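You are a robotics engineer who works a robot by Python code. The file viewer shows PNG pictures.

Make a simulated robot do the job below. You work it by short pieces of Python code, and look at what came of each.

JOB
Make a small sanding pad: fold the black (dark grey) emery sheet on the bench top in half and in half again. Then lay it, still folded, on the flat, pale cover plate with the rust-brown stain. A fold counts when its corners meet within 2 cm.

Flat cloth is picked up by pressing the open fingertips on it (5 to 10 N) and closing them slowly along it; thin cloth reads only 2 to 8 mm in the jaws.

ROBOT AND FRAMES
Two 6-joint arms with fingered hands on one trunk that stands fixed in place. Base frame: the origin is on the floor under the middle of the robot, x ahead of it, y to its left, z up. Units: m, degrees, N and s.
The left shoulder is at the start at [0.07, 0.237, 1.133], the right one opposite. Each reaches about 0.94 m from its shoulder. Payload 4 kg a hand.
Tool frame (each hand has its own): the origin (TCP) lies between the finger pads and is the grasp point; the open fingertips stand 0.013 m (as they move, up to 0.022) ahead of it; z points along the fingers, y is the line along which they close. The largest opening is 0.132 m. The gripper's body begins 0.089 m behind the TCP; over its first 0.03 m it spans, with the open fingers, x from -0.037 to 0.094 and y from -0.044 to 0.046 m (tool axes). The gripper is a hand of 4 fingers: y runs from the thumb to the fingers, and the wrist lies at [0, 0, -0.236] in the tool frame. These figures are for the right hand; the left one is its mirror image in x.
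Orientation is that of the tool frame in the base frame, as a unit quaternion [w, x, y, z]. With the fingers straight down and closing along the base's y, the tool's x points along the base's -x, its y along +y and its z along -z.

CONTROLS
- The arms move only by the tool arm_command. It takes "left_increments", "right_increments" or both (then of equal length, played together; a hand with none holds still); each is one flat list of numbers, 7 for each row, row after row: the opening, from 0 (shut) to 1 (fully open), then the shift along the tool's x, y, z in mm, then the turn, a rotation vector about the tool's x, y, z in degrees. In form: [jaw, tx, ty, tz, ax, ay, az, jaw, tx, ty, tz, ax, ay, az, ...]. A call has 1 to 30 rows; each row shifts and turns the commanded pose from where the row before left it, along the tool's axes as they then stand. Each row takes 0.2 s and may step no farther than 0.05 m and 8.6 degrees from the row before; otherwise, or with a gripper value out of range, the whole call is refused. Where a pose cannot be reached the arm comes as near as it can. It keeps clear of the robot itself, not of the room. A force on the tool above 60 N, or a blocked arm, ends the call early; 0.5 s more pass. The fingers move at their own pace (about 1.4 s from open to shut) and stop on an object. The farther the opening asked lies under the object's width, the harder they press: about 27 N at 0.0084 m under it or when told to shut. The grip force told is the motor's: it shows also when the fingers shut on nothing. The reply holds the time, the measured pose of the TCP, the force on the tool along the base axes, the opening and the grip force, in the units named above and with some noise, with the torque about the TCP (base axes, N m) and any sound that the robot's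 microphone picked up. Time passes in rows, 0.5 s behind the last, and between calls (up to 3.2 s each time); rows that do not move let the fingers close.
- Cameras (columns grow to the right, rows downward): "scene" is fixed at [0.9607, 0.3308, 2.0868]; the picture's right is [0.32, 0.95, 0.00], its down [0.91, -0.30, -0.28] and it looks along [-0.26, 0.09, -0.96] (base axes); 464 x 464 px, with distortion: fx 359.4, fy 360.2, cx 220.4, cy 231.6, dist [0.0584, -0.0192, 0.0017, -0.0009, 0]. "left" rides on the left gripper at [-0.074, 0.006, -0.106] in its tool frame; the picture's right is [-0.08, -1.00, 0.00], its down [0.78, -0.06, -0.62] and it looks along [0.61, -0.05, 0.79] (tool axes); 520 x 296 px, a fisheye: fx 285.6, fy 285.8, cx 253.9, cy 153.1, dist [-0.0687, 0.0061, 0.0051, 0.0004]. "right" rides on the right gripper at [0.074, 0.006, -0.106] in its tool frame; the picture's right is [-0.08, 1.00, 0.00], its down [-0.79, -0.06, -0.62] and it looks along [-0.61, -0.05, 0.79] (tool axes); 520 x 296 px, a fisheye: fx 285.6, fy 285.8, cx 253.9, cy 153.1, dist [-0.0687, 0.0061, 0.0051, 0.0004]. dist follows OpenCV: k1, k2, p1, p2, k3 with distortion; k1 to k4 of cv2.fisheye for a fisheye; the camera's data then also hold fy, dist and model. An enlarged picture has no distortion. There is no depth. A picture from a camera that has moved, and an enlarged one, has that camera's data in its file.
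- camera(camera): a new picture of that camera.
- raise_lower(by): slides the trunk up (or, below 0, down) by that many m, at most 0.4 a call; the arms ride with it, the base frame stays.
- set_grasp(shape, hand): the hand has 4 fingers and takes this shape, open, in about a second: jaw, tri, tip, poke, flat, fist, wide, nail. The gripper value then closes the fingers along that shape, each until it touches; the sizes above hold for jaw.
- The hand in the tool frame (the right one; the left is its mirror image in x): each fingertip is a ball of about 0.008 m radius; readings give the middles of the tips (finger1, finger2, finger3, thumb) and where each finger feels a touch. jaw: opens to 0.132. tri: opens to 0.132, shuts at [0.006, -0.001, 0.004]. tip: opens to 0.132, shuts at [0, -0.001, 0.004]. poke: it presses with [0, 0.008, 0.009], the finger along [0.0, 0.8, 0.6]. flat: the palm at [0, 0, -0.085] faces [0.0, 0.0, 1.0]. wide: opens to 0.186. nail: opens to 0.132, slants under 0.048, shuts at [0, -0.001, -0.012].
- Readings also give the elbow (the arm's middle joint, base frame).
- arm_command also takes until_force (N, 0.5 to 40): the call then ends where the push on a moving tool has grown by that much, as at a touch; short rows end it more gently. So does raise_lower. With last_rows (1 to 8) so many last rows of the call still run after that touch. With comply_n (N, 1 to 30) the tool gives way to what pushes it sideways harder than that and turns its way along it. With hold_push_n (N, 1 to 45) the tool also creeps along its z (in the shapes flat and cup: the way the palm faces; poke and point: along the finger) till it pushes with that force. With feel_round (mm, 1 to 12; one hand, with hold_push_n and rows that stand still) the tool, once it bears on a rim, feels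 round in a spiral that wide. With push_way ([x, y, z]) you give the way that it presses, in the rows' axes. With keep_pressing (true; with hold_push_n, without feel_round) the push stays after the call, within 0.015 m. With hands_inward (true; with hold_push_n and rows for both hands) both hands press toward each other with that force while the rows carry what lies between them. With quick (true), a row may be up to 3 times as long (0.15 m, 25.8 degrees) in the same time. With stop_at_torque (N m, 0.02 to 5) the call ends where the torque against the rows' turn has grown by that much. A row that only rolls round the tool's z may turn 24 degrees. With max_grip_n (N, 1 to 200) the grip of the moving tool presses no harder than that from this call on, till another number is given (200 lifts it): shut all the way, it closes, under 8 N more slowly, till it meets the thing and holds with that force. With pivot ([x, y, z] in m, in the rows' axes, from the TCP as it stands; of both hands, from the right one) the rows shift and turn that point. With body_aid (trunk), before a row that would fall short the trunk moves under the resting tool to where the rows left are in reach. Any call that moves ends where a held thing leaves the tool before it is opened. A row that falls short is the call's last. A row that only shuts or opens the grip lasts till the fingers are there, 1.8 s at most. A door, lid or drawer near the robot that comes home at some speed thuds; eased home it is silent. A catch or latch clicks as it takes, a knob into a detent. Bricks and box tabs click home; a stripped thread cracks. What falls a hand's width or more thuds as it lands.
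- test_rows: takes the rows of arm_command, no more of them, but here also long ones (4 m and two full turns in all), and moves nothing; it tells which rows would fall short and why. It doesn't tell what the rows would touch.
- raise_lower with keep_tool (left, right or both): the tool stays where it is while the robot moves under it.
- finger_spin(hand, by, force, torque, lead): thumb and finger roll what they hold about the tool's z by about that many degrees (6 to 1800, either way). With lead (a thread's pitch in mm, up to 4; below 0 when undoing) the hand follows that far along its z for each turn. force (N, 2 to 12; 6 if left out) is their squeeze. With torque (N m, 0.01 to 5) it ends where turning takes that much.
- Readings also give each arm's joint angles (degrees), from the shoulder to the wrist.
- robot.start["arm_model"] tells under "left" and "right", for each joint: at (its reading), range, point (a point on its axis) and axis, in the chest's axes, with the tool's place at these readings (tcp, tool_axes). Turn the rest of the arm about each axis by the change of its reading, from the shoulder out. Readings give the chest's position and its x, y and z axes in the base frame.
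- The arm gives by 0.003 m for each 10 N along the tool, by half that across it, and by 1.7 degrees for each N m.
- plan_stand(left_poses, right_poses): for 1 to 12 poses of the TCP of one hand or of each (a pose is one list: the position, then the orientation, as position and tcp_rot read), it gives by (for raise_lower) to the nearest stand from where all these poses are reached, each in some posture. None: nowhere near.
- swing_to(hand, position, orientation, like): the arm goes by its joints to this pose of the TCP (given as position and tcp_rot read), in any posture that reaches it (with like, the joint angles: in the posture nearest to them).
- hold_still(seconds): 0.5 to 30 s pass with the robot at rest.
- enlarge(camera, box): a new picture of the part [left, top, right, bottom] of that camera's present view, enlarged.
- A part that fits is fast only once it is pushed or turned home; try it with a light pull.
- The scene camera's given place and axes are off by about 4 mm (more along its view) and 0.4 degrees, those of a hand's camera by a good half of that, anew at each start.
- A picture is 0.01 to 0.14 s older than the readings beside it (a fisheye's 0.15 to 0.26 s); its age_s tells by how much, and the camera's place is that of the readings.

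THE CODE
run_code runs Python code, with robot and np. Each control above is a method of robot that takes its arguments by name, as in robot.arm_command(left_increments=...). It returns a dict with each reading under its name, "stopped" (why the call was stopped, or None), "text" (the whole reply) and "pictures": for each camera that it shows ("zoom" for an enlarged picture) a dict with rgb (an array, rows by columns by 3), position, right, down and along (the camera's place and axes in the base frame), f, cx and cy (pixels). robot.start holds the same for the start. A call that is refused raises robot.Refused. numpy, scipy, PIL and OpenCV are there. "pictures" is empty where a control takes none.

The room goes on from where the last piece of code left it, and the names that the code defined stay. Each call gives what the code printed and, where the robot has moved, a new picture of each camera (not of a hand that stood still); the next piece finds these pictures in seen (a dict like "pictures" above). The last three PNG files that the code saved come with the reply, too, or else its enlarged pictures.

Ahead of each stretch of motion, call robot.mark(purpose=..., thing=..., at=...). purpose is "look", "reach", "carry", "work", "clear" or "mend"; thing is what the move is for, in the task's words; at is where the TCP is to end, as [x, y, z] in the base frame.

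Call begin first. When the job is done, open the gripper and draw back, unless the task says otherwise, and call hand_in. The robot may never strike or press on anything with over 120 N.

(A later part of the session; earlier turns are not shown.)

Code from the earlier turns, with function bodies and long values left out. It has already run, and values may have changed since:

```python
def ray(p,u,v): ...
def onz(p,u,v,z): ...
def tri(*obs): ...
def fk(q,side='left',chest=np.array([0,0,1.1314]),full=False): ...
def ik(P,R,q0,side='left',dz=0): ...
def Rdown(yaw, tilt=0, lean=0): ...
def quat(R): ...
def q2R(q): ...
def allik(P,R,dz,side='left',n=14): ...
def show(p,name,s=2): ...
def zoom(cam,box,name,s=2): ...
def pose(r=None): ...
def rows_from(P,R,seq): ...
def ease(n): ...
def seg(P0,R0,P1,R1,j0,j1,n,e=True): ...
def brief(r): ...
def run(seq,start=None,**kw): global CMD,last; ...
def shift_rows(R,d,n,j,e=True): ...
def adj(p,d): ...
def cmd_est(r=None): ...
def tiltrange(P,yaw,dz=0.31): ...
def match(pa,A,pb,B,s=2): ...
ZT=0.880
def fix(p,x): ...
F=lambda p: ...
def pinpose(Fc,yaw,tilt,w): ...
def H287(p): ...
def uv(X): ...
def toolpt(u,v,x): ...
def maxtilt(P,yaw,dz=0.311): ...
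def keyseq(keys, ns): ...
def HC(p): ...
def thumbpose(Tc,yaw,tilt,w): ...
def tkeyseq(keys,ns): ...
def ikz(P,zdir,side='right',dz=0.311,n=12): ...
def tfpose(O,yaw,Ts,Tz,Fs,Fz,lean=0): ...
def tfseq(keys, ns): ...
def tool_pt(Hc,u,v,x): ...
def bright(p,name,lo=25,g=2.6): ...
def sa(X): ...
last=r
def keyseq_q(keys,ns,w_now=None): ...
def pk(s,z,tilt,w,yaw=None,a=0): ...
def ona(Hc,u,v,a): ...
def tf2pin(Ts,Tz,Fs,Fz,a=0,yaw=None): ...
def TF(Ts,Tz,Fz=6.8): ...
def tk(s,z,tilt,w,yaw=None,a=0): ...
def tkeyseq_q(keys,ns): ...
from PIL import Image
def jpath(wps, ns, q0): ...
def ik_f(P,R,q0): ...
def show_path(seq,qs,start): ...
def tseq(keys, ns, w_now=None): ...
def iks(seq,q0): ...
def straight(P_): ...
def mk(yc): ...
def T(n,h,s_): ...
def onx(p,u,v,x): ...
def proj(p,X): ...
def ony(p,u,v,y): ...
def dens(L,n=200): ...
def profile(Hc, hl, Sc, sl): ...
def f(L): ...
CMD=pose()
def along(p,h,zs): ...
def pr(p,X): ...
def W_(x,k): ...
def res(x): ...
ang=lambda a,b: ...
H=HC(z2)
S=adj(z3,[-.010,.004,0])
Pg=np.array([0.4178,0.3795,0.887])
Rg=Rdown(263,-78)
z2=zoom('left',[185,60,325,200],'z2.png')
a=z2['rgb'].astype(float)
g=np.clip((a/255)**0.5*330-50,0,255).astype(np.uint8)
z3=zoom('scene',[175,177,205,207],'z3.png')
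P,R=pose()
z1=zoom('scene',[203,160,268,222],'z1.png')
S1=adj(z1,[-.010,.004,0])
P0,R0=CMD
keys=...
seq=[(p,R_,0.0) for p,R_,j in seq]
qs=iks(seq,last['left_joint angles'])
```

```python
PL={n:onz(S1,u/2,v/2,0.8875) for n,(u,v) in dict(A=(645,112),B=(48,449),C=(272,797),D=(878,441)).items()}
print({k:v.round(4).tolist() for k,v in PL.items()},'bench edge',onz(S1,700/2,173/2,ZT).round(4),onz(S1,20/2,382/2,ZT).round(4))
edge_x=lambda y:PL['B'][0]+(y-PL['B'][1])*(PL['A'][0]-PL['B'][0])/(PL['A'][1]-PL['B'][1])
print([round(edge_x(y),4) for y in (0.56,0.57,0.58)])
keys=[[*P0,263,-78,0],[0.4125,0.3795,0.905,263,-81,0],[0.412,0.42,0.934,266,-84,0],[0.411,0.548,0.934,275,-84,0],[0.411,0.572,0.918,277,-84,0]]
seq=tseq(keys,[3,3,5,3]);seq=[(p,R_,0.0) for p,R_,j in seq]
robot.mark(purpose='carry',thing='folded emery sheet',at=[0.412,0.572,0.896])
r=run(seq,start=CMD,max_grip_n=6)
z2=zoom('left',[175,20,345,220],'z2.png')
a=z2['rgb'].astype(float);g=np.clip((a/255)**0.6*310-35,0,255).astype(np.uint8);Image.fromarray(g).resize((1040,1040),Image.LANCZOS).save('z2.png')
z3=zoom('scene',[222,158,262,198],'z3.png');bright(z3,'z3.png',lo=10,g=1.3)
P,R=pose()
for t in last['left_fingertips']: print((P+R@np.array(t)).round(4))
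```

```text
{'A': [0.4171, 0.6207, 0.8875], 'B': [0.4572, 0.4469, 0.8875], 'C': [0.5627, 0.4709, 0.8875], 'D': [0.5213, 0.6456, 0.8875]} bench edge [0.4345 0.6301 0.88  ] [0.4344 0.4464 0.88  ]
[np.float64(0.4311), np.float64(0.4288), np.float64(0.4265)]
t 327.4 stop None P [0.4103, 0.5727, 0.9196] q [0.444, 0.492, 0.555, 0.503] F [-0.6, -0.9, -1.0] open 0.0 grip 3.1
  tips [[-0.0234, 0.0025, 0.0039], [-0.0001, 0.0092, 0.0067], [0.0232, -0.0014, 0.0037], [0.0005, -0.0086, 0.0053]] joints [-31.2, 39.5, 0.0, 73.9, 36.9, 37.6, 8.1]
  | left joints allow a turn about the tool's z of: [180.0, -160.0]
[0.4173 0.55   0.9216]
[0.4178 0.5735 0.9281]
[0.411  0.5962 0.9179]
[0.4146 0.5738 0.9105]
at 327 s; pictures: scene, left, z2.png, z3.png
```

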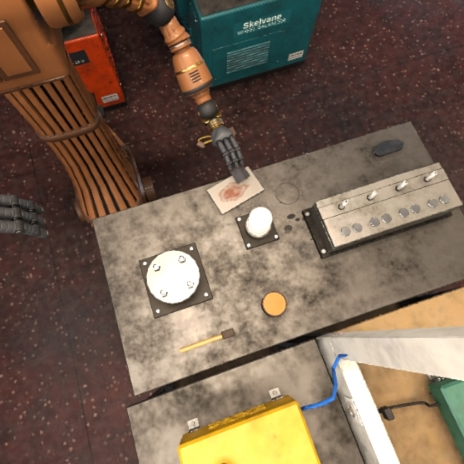

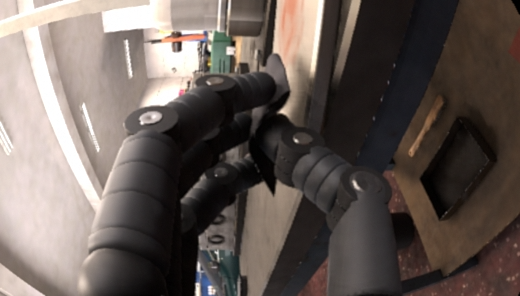

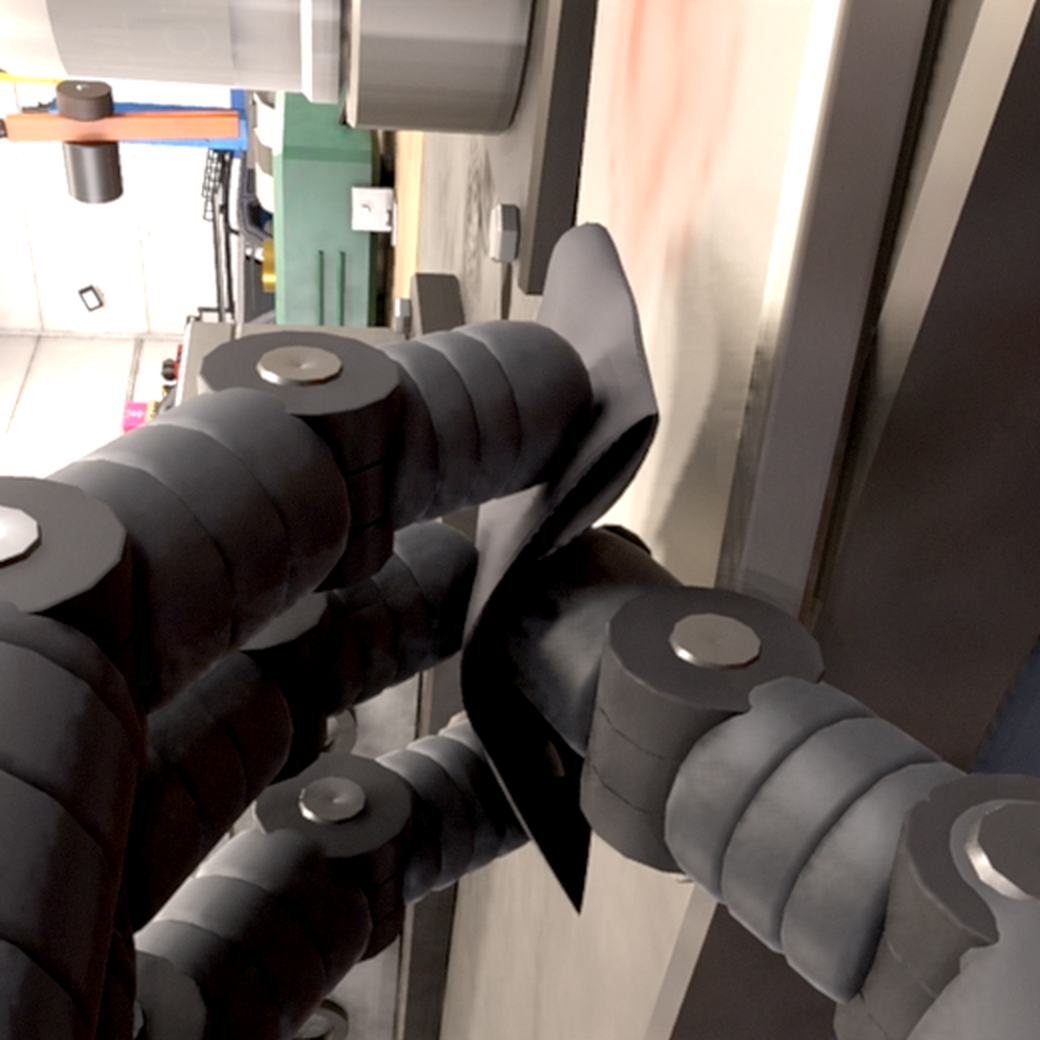

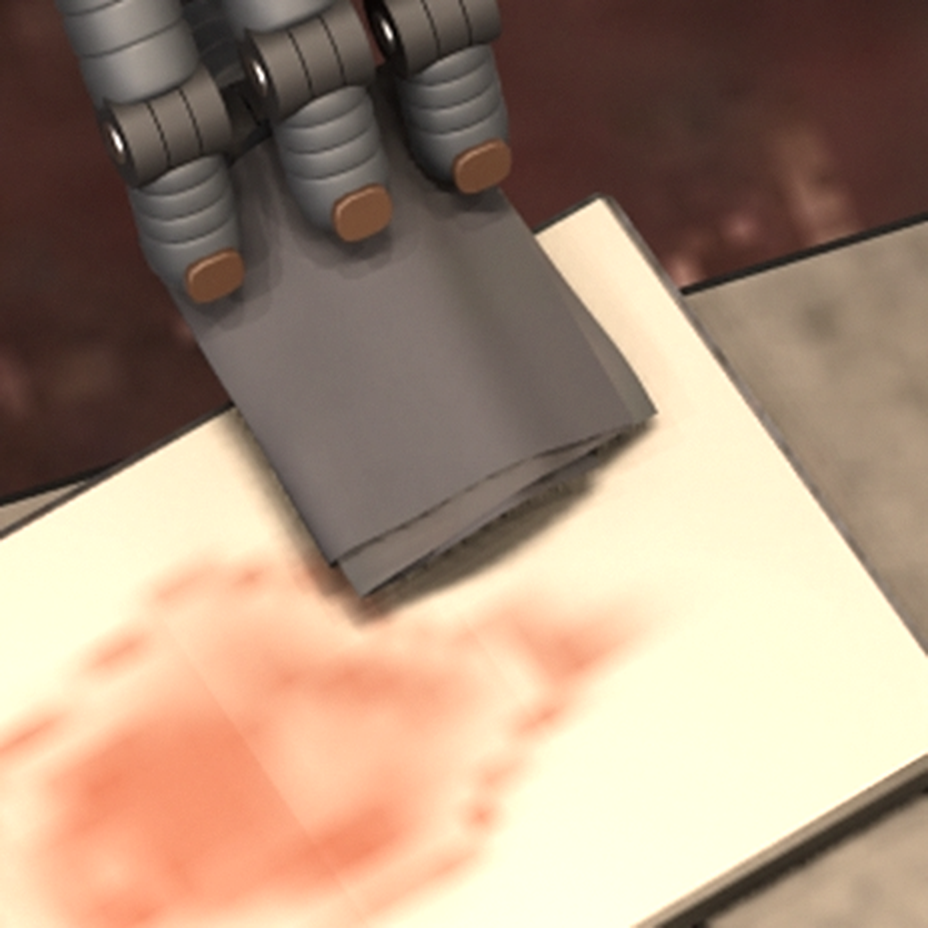

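```python
P0,R0=CMD
Rl=Rdown(277,-84)
seq=[(p,R_,0.0) for p,R_,j in tseq([[*P0,277,-84,0],[0.4122,0.572,0.8985,277,-84,0]],[4])]
Pl=np.array([0.4122,0.572,0.8985])
seq+=[(Pl,Rl,0.008/0.132),(Pl+[0.0003,0,0],Rl,0.020/0.132),(Pl+[0.0007,0,0.001],Rl,0.036/0.132),(Pl+[0.001,0,0.002],Rl,0.052/0.132),(Pl+[0.001,0,0.003],Rl,0.066/0.132)]
robot.mark(purpose='carry',thing='folded emery sheet',at=[float(x) for x in Pl])
r=run(seq,start=CMD,max_grip_n=6)
z2=zoom('left',[175,20,345,220],'z2.png')
a=z2['rgb'].astype(float);g=np.clip((a/255)**0.6*310-35,0,255).astype(np.uint8);Image.fromarray(g).resize((1040,1040),Image.LANCZOS).save('z2.png')
z3=zoom('scene',[222,158,262,198],'z3.png');bright(z3,'z3.png',lo=10,g=1.3)
P,R=pose()
for t in last['left_fingertips']: print((P+R@np.array(t)).round(4))
```

```text
t 330.5 stop None P [0.4138, 0.5722, 0.9039] q [0.444, 0.492, 0.555, 0.503] F [-0.4, 0.5, -0.5] open 0.0646 grip 0.0
  tips [[-0.0226, 0.0399, 0.0048], [0.0002, 0.0411, 0.0052], [0.0228, 0.0411, 0.0052], [0.0006, -0.0425, 0.0038]] joints [-28.0, 37.1, 0.0, 69.5, 31.3, 38.6, 11.4]
  | left joints allow a turn about the tool's z of: [180.0, -160.0]
[0.4253 0.5508 0.9431]
[0.423  0.5734 0.9443]
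[0.4202 0.5959 0.9443]
[0.4133 0.5728 0.8612]
at 331 s; pictures: scene, left, z2.png, z3.png
```

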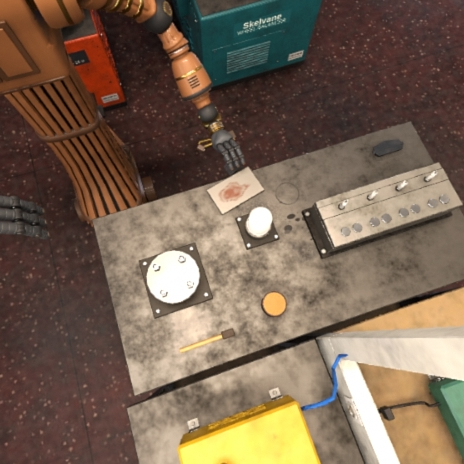

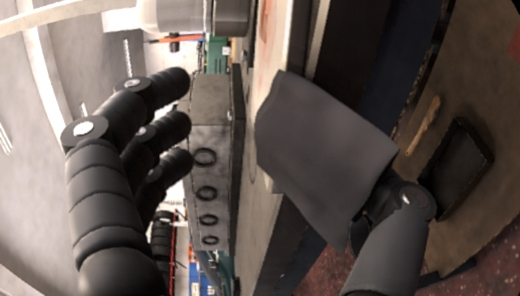

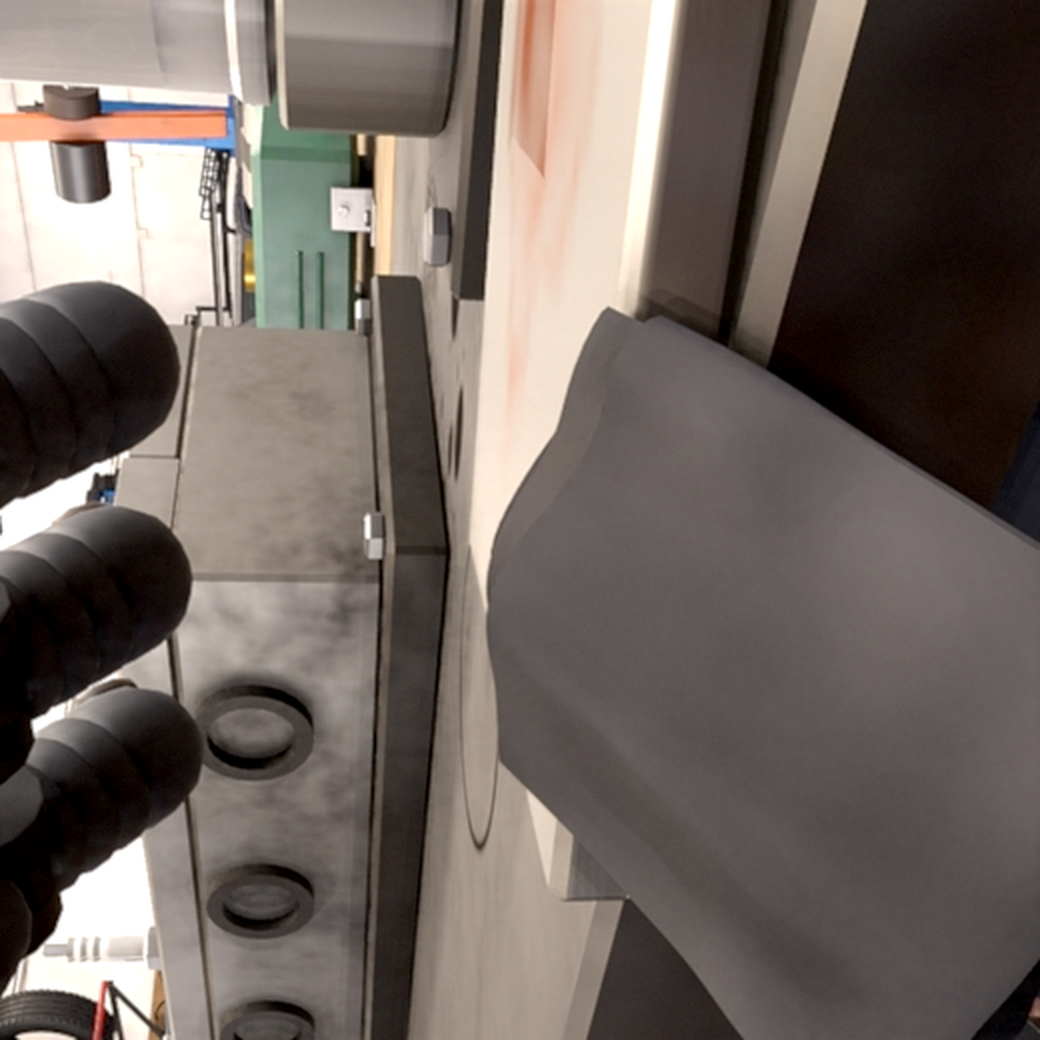

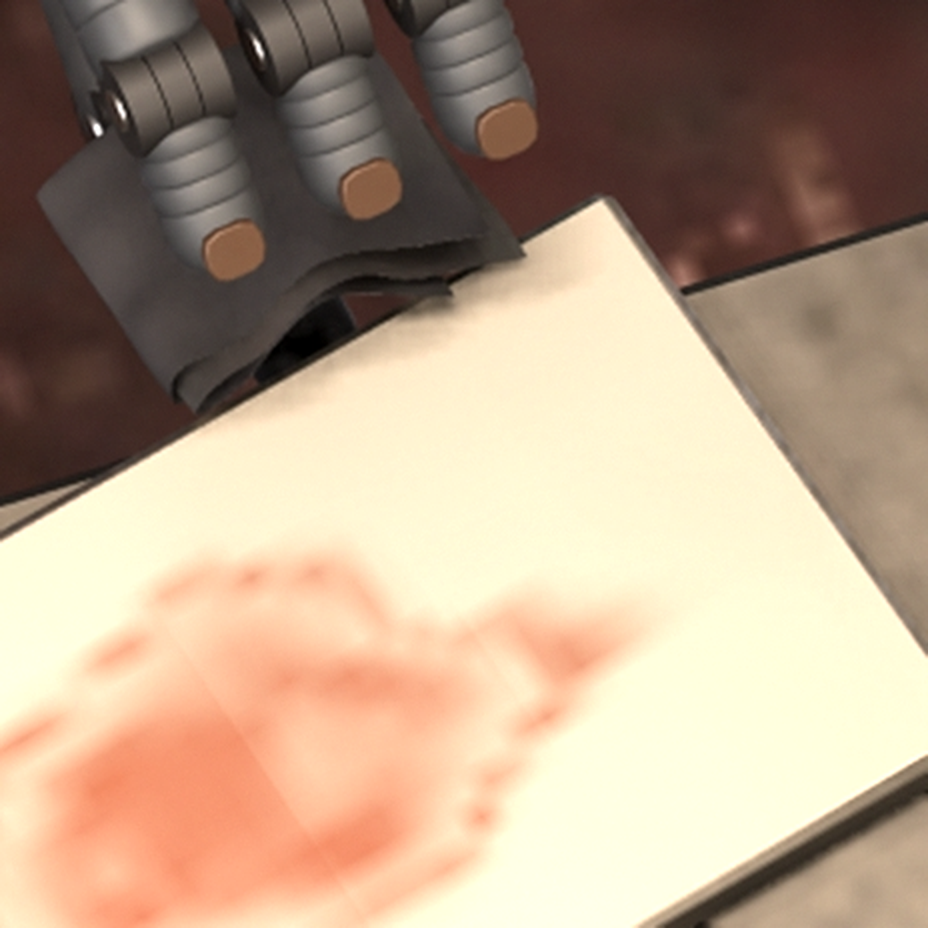

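```python
def gam(p,name,e=0.55):
    a=p['rgb'].astype(float);g=np.clip((a/255)**e*320-45,0,255).astype(np.uint8);im=Image.fromarray(g);im.resize((im.width*2,im.height*2),Image.LANCZOS).save(name)
z2=zoom('left',[235,50,455,280],'z2.png');gam(z2,'z2.png')
z3=zoom('scene',[220,153,252,183],'z3.png');gam(z3,'z3.png',0.6)
z4=zoom('left',[325,125,445,270],'z4.png');gam(z4,'z4.png',0.45)
```

```text
at 331 s; pictures: z2.png, z3.png, z4.png
```

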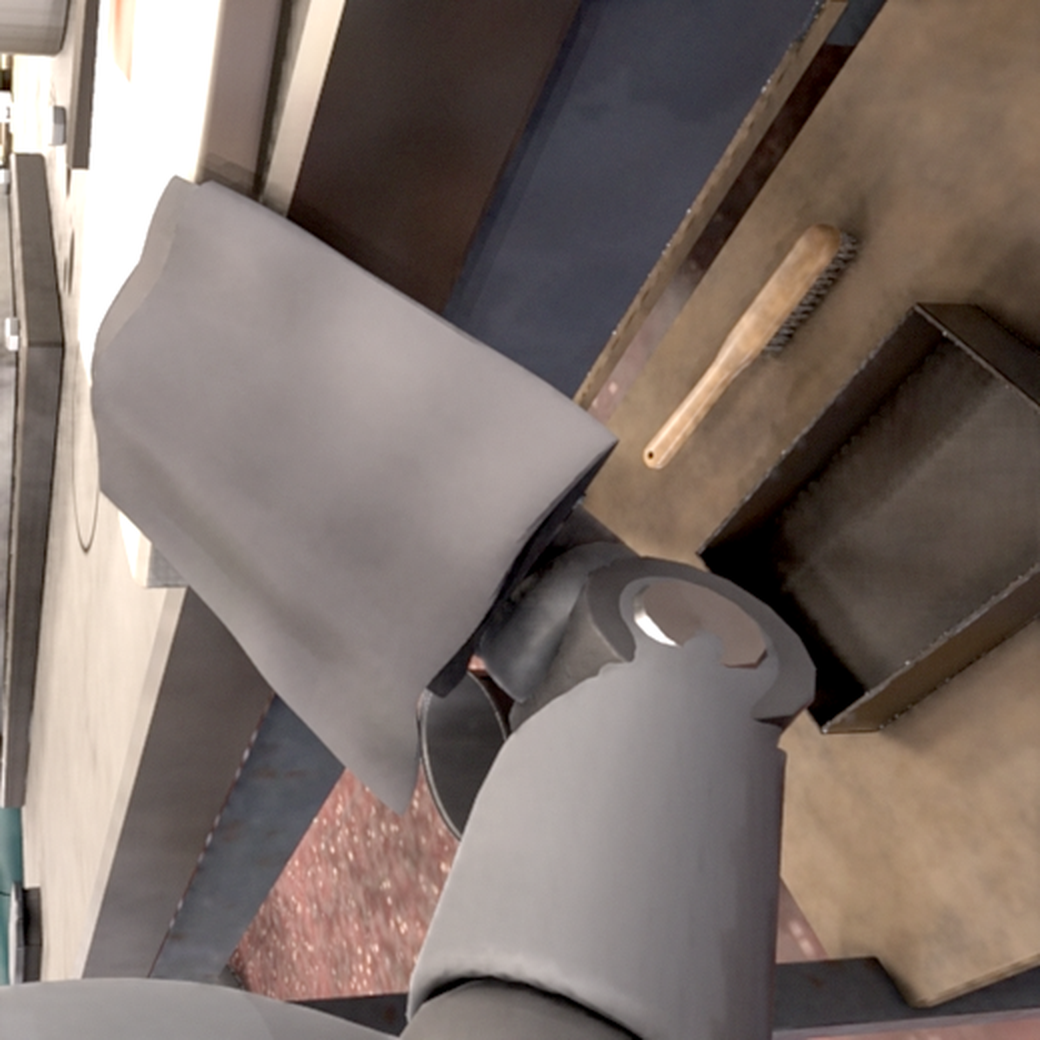

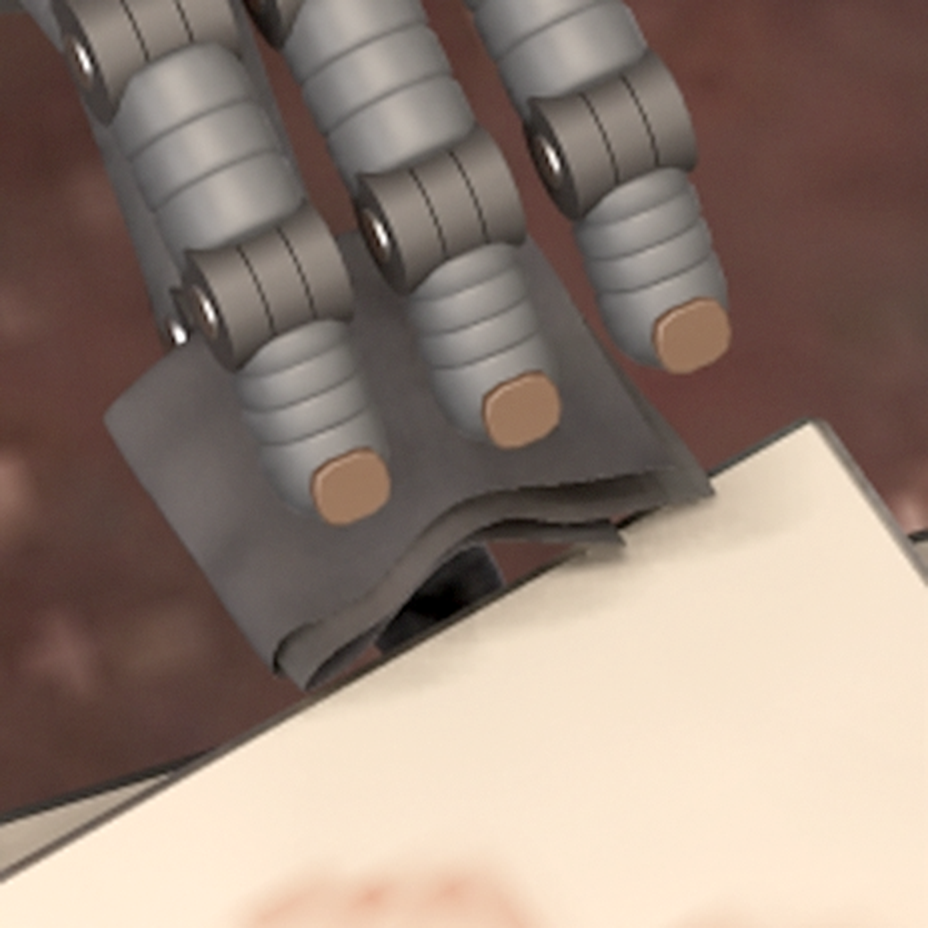

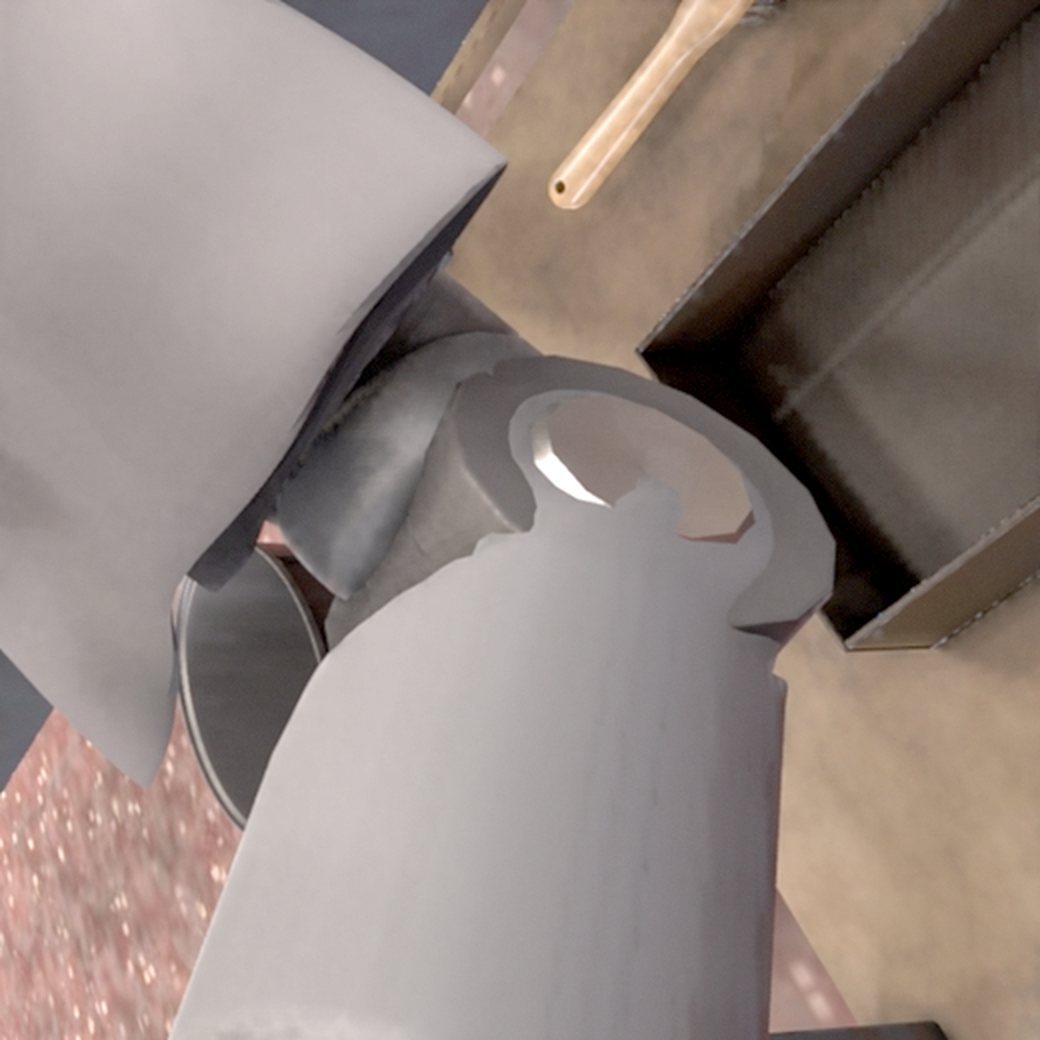

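```python
H=HC(z2);S=adj(z3,[-.010,.004,0])
P,R=pose()
tf=lambda X:(R.T@(np.array(X)-P)*1000).round(1)
pp={}
for n,h,s_ in [('fc',(618,440),(104,415)),('so',(212,181),(273,668)),('si',(177,176),(306,692)),('fo',(101,487),(672,467)),('e1',(403,813),(505,215)),('apex',(93,400),(480,495)),('MCP pin',(700,620),(177,335))]:
    pp[n]=T(n,h,s_);print('    tool',tf(pp[n]))
for n,s_ in [('bi',(628,545)),('fi',(716,495))]:
    print(n,[onz(S,s_[0]/2,s_[1]/2,z).round(4).tolist() for z in (0.885,0.89,0.895,0.90)])
for a_,b_ in [('fc','so'),('fc','e1'),('so','fo'),('e1','fo')]: print(a_,b_,round(np.linalg.norm(pp[a_]-pp[b_])*1000,1))
print(edge_x(0.55),edge_x(0.575),edge_x(0.59),H['position'],z2['age_s'],z3['age_s'])
```

```text
fc [0.3764 0.5402 0.8633] z mm -16.7 [0.0011, 0.0011]
    tool [-27.3 -44.4 -36.8]
so [0.4293 0.5445 0.8911] z mm 11.1 [0.001, 0.001]
    tool [-29.4 -11.5  13.2]
si [0.435  0.5469 0.8945] z mm 14.5 [0.0012, 0.0012]
    tool [-27.7  -7.5  18.8]
fo [0.4236 0.5983 0.9013] z mm 21.3 [0.0006, 0.0006]
    tool [24.7 -1.3 13.1]
e1 [0.3671 0.5978 0.8675] z mm -12.5 [0.0015, 0.0015]
    tool [ 31.  -40.6 -39.4]
apex [0.4204 0.5745 0.9047] z mm 24.7 [0.0017, 0.0017]
    tool [1.5 1.5 6.7]
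MCP pin [0.3647 0.5537 0.8543] z mm -25.7 [0.0003, 0.0003]
    tool [-12.5 -54.4 -45.8]
bi [[0.4253, 0.5926, 0.885], [0.4275, 0.5915, 0.89], [0.4297, 0.5905, 0.895], [0.4319, 0.5894, 0.9]]
fi [[0.4223, 0.6055, 0.885], [0.4245, 0.6043, 0.89], [0.4267, 0.6032, 0.895], [0.4289, 0.6021, 0.9]]
fc so 59.9
fc e1 58.5
so fo 55.1
e1 fo 65.8
0.4333869008147998 0.4276210956555199 0.424161612559952 [0.3201 0.4863 0.9229] 0.205 0.105
at 331 s; pictures: none, as the robot has not moved
```

```python
hp=seen['left'];P,R=pose()
def tool_pt(u,v,xt):
    o,d=ray(HC(hp),u,v);o=R.T@(o-P);d=R.T@d;X=o+d*(xt-o[0])/d[0];return (X[1:]*1000).round(1)
for w,ip,mcp in [(0,(301,138),(368,185)),(3.8,(313,141),(374,185)),(15,(324,143),(388,187)),(28,(336,144),(396,191)),(40,(342,145),(398,193)),(56,(353,148),(407,196)),(66,(360,150),(407,198))]:
    print(w,'IP (y,z)',tool_pt(*ip,-0.011),'MCP',tool_pt(*mcp,-0.0125))
for w,dip,pip in [(0,(212,82),(150,119)),(28,(169,80),(110,122)),(66,(135,83),(87,129))]:
    print(w,'DIP',tool_pt(*dip,-0.033),'PIP',tool_pt(*pip,-0.034))
# rear edge of the lower half, along the pad's ridge
for h in [(585,490),(520,585),(480,650),(440,697)]:
    o,d=ray(H,h[0]/2,h[1]/2);o=R.T@(o-P);d=R.T@d
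    print(h,[((o+d*(zt/1000-o[2])/d[2])*1000).round(1).tolist() for zt in (-38,)])
show(hp,'h.png')
```

```text
0 IP (y,z) [-15.  -13.2] MCP [-35.2 -40.4]
3.8 IP (y,z) [-19.7 -14.7] MCP [-37.6 -40.3]
15 IP (y,z) [-24.1 -15.5] MCP [-43.2 -41.2]
28 IP (y,z) [-29.3 -15.5] MCP [-46.  -43.1]
40 IP (y,z) [-31.8 -15.9] MCP [-46.5 -44.1]
56 IP (y,z) [-36.4 -17.4] MCP [-49.9 -45.6]
66 IP (y,z) [-39.3 -18.4] MCP [-49.5 -46.6]
0 DIP [ 20.1 -14.4] PIP [ 33.8 -41.9]
28 DIP [ 35.9 -13.7] PIP [ 45.6 -44.1]
66 DIP [ 48.4 -16.3] PIP [ 51.7 -47.9]
(585, 490) [[-20.8, -42.9, -38.0]]
(520, 585) [[-7.7, -41.5, -38.0]]
(480, 650) [[2.7, -40.9, -38.0]]
(440, 697) [[11.3, -39.1, -38.0]]
at 331 s; pictures: h.png
```

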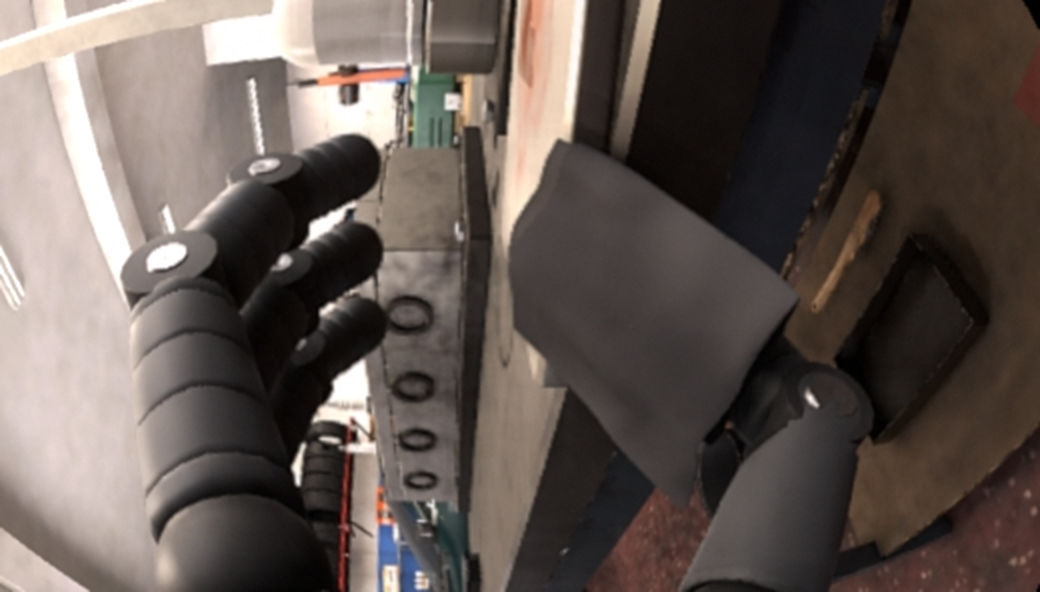

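```python
P0,R0=CMD
keys=[[*P0,277,-84,0.066],[P0[0]-0.003,P0[1]-0.0004,P0[2],277,-84,0.030]]
seq=tseq(keys,[6]);print([round(s[2]*132,1) for s in seq])
robot.mark(purpose='mend',thing='folded emery sheet',at=[float(x) for x in seq[-1][0]])
r=run(seq,start=CMD)
z2=zoom('left',[190,30,420,260],'z2.png');gam(z2,'z2.png')
z3=zoom('scene',[220,153,252,183],'z3.png');gam(z3,'z3.png',0.6)
P,R=pose()
for t in last['left_fingertips']: print((P+R@np.array(t)).round(4))
```

```text
[np.float64(66.0), np.float64(56.7), np.float64(48.0), np.float64(39.3), np.float64(30.0), np.float64(30.0)]
t 334.5 stop None P [0.4105, 0.5717, 0.9021] q [0.444, 0.492, 0.555, 0.503] F [-0.4, 0.0, 0.1] open 0.0308 grip 0.0
  tips [[-0.0231, 0.023, 0.0055], [0.0007, 0.023, 0.0054], [0.0231, 0.023, 0.005], [0.0, -0.0243, 0.0035]] joints [-28.4, 37.0, 0.0, 69.5, 31.4, 39.0, 11.2]
  | left joints allow a turn about the tool's z of: [180.0, -160.0]
[0.421  0.5497 0.9244]
[0.418  0.5733 0.9244]
[0.4149 0.5955 0.9245]
[0.4115 0.5719 0.8776]
at 334 s; pictures: scene, left, z2.png, z3.png
```

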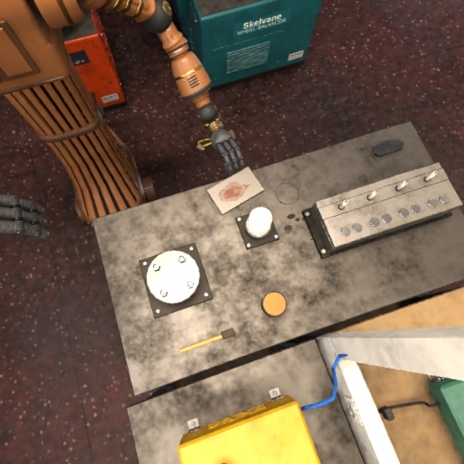

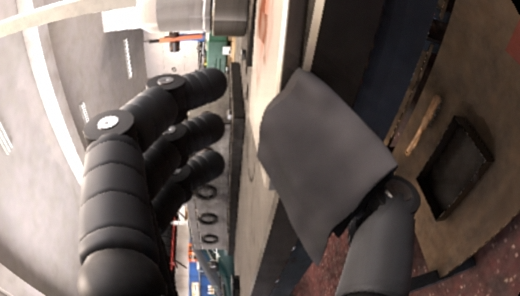

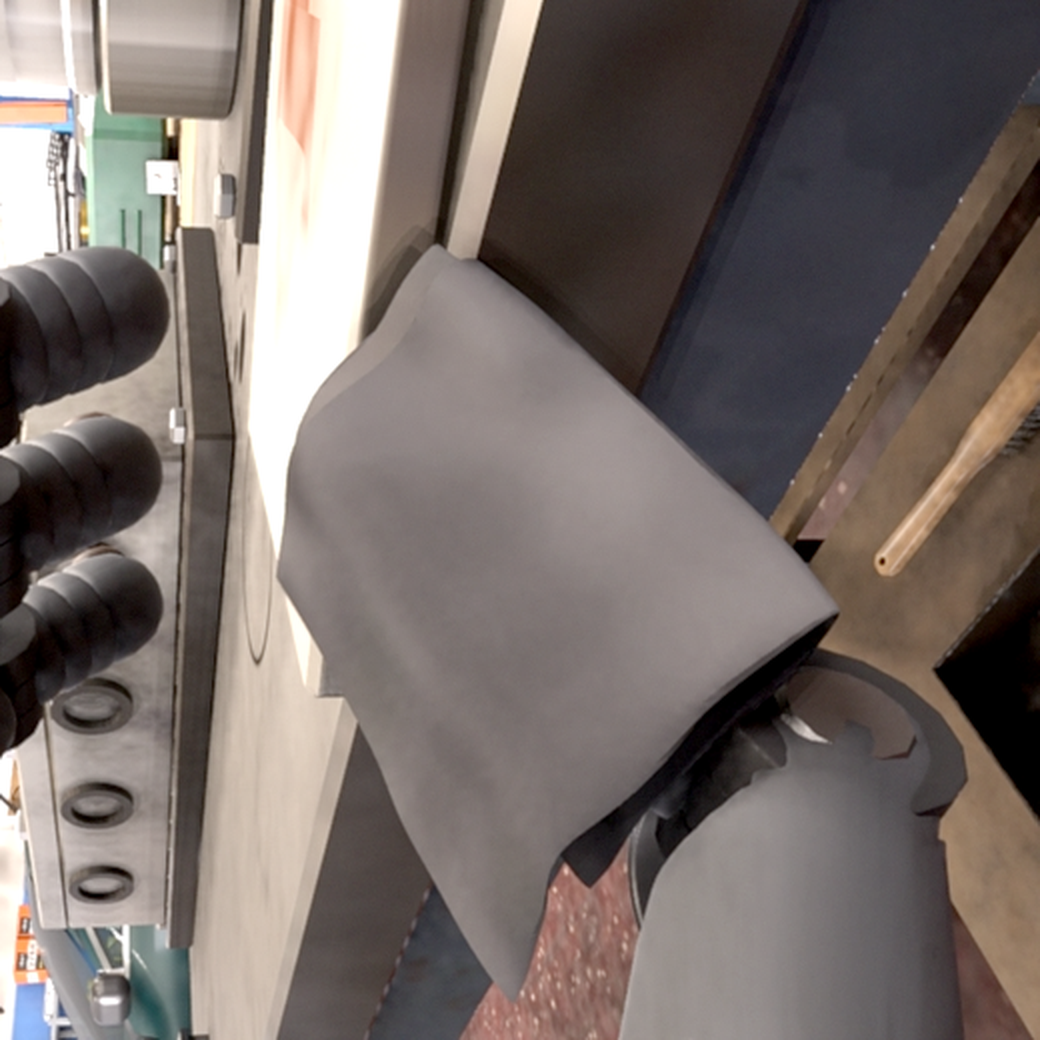

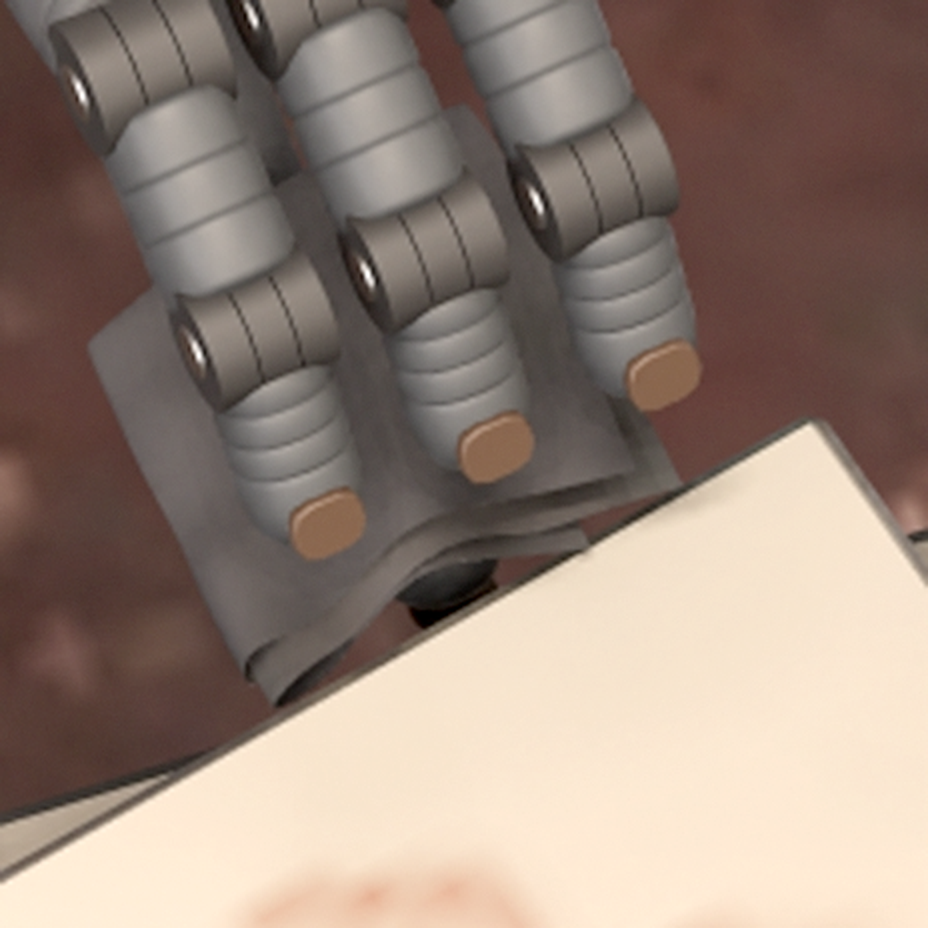

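```python
H=HC(z2);S=adj(z3,[-.010,.004,0])
P,R=pose()
pp={}
for n,h,s_ in [('fc',(838,614),(88,345)),('so',(472,260),(243,673)),('si',(440,245),(277,706)),('fo',(277,578),(635,472)),('e1',(514,1000),(467,104)),('apex',(289,465),(465,505))]:
    pp[n]=T(n,h,s_);print('    tool',tf(pp[n]))
for n,s_ in [('bi',(590,547)),('fi',(682,486))]:
    print(n,[onz(S,s_[0]/2,s_[1]/2,z).round(4).tolist() for z in (0.885,0.89,0.895)])
for a_,b_ in [('fc','so'),('fc','e1'),('so','fo'),('e1','fo')]: print(a_,b_,round(np.linalg.norm(pp[a_]-pp[b_])*1000,1))
for h in [(760,670),(690,745),(640,800),(592,885)]:
    o,d=ray(H,h[0]/2,h[1]/2);o=R.T@(o-P);d=R.T@d
    print(h,[((o+d*(zt/1000-o[2])/d[2])*1000).round(1).tolist() for zt in (-44,)])
```

```text
fc [0.3666 0.5415 0.8646] z mm -15.4 [0.0015, 0.0015]
    tool [-24.7 -42.  -43.3]
so [0.4243 0.5427 0.8813] z mm 1.3 [0.0013, 0.0013]
    tool [-30.5 -19.6  12.2]
si [0.431  0.5447 0.8835] z mm 3.5 [0.0011, 0.0011]
    tool [-29.3 -16.7  18.8]
fo [0.4216 0.5946 0.9   ] z mm 20.0 [0.0014, 0.0014]
    tool [21.4 -0.8 14. ]
e1 [0.3572 0.5952 0.8802] z mm 0.2 [0.0009, 0.0009]
    tool [ 29.8 -26.9 -47.6]
apex [0.4203 0.5722 0.901 ] z mm 21.0 [0.0006, 0.0006]
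    tool [-0.7 -0.1  9.8]
bi [[0.424, 0.588, 0.885], [0.4262, 0.5869, 0.89], [0.4284, 0.5858, 0.895]]
fi [[0.4198, 0.6018, 0.885], [0.422, 0.6007, 0.89], [0.4242, 0.5996, 0.895]]
fc so 60.1
fc e1 56.7
so fo 55.2
e1 fo 67.4
(760, 670) [[-16.9, -37.6, -44.0]]
(690, 745) [[-7.2, -34.8, -44.0]]
(640, 800) [[0.8, -32.7, -44.0]]
(592, 885) [[14.7, -31.9, -44.0]]
at 334 s; pictures: none, as the robot has not moved
```

```python
P0,R0=CMD
keys=[[*P0,277,-84,0.030],[P0[0]-0.002,P0[1]-0.0003,P0[2]+0.002,277,-74,0.012]]
seq=tseq(keys,[5]);print([round(s[2]*132,1) for s in seq])
robot.mark(purpose='mend',thing='folded emery sheet',at=[float(x) for x in seq[-1][0]])
r=run(seq,start=CMD)
z2=zoom('left',[170,30,400,260],'z2.png');gam(z2,'z2.png')
z3=zoom('scene',[220,153,252,183],'z3.png');gam(z3,'z3.png',0.6)
P,R=pose()
for t in last['left_fingertips']: print((P+R@np.array(t)).round(4))
```

```text
[np.float64(30.0), np.float64(23.7), np.float64(18.3), np.float64(12.0), np.float64(12.0)]
t 336.9 stop None P [0.4062, 0.5729, 0.9048] q [0.399, 0.528, 0.599, 0.451] F [0.2, 0.8, 0.3] open 0.0109 grip 1.4
  tips [[-0.0232, 0.012, 0.0049], [-0.0001, 0.0142, 0.0053], [0.0223, 0.0121, 0.0047], [-0.0004, -0.0118, 0.0017]] joints [-35.1, 43.5, 0.0, 80.2, 44.7, 26.1, 3.6]
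  | left joints allow a turn about the tool's z of: [170.0, -170.0]
[0.417  0.5509 0.915 ]
[0.4151 0.5739 0.917 ]
[0.4112 0.596  0.9151]
[0.4047 0.5723 0.893 ]
at 337 s; pictures: scene, left, z2.png, z3.png
```

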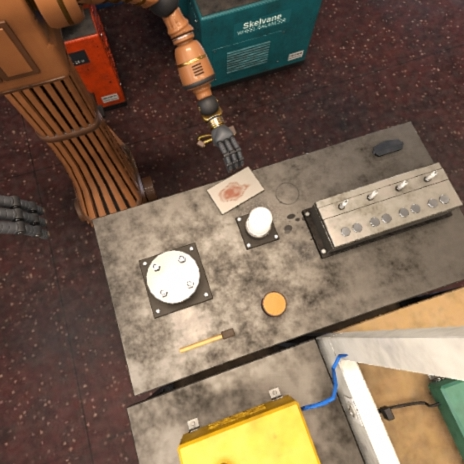

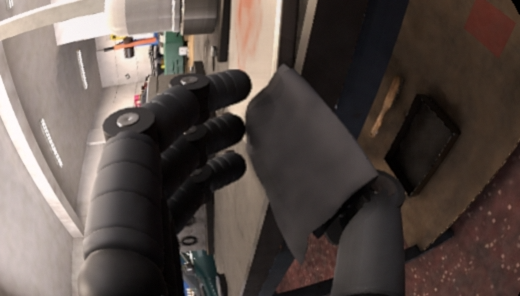

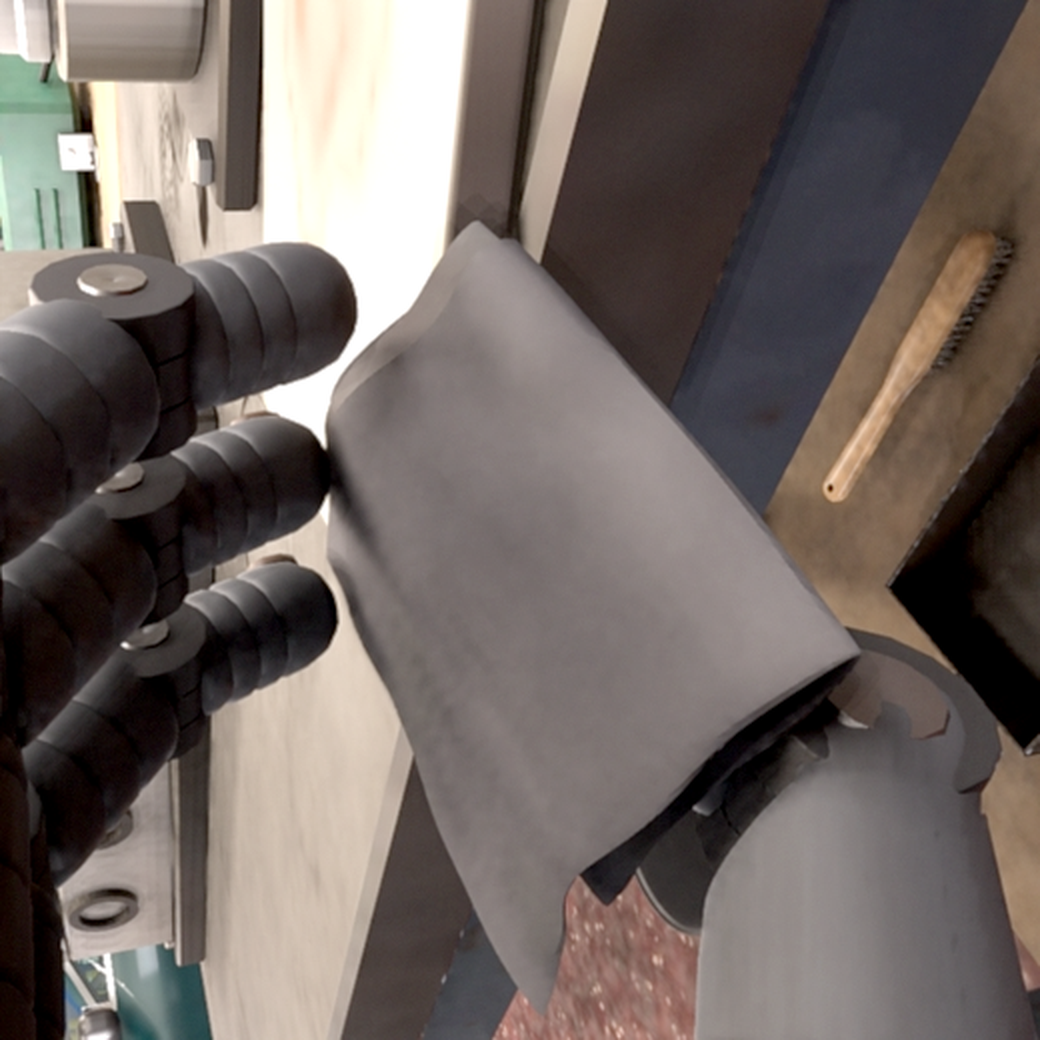

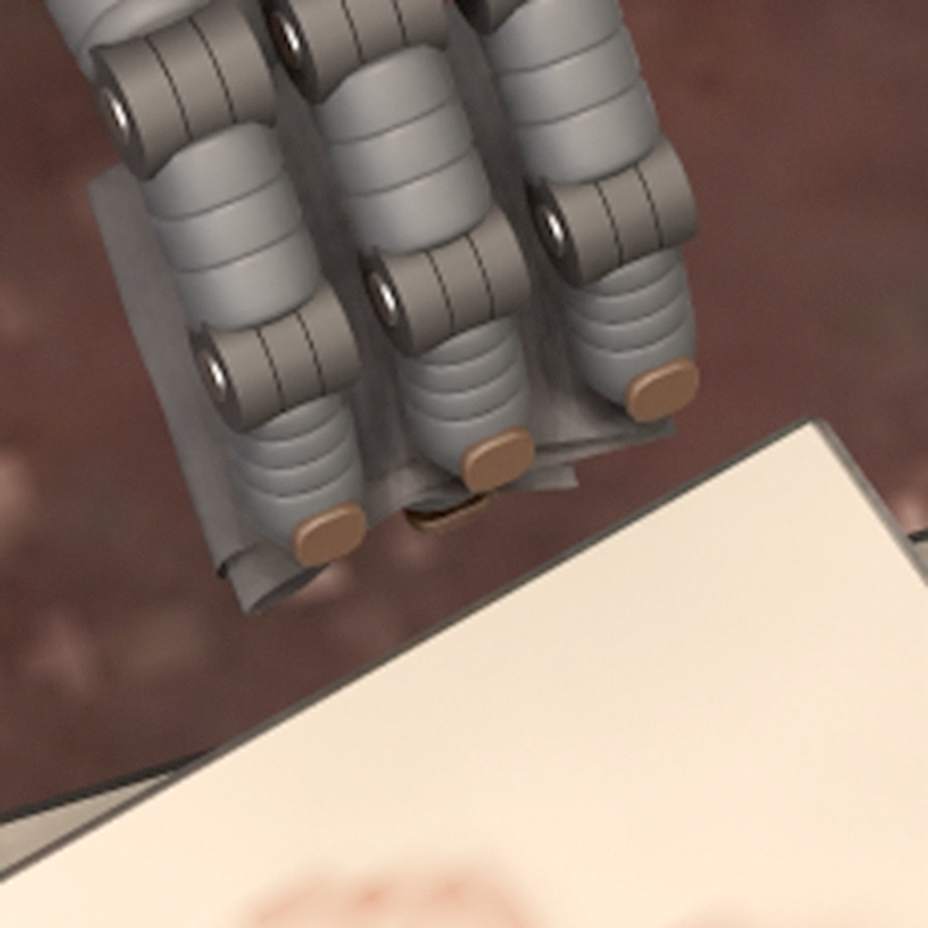

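```python
H=HC(z2);S=adj(z3,[-.010,.004,0])
P,R=pose()
pp={}
for n,h,s_ in [('fc',(861,654),(88,187)),('so',(510,239),(216,570)),('si',(476,221),(247,615)),('fo',(329,555),(640,425))]:
    pp[n]=T(n,h,s_);print('    tool',tf(pp[n]))
def tool_on(h,ax,val):
    o,d=ray(H,h[0]/2,h[1]/2);o=R.T@(o-P);d=R.T@d;return ((o+d*(val/1000-o[ax])/d[ax])*1000).round(1).tolist()
print('outer front edge',[tool_on(h,0,x) for h,x in [((440,310),-20),((380,372),-11),((335,420),-3),((328,470),4)]])
print('inner front edge',[tool_on(h,0,x) for h,x in [((410,305),-18),((355,355),-9),((331,395),-3)]])
print('e1',tool_on((543,1013),0,27),'rear',tool_on((720,745),0,-8))
print('f2 ball',tool_on((278,472),0,0))
z4=zoom('left',[205,85,295,175],'z4.png');gam(z4,'z4.png',0.45)
```

```text
fc [0.356  0.5445 0.8859] z mm 5.9 [0.001, 0.001]
    tool [-21.9 -32.9 -46.1]
so [0.4148 0.542  0.8924] z mm 12.4 [0.0012, 0.0012]
    tool [-31.7 -10.7   7.9]
si [0.4223 0.5436 0.8934] z mm 13.4 [0.0013, 0.0013]
    tool [-31.1  -7.6  15. ]
fo [0.4199 0.5948 0.907 ] z mm 27.0 [0.0001, 0.0001]
    tool [20.   6.6 15.1]
outer front edge [[-20.0, -4.2, 11.6], [-11.0, 2.1, 12.2], [-3.0, 7.2, 13.5], [4.0, 7.7, 12.5]]
inner front edge [[-18.0, -1.0, 16.8], [-9.0, 5.1, 20.3], [-3.0, 7.9, 20.0]]
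e1 [27.0, -16.9, -49.2] rear [-8.0, -26.2, -44.4]
f2 ball [0.0, 13.9, 5.1]
at 337 s; pictures: z4.png
```

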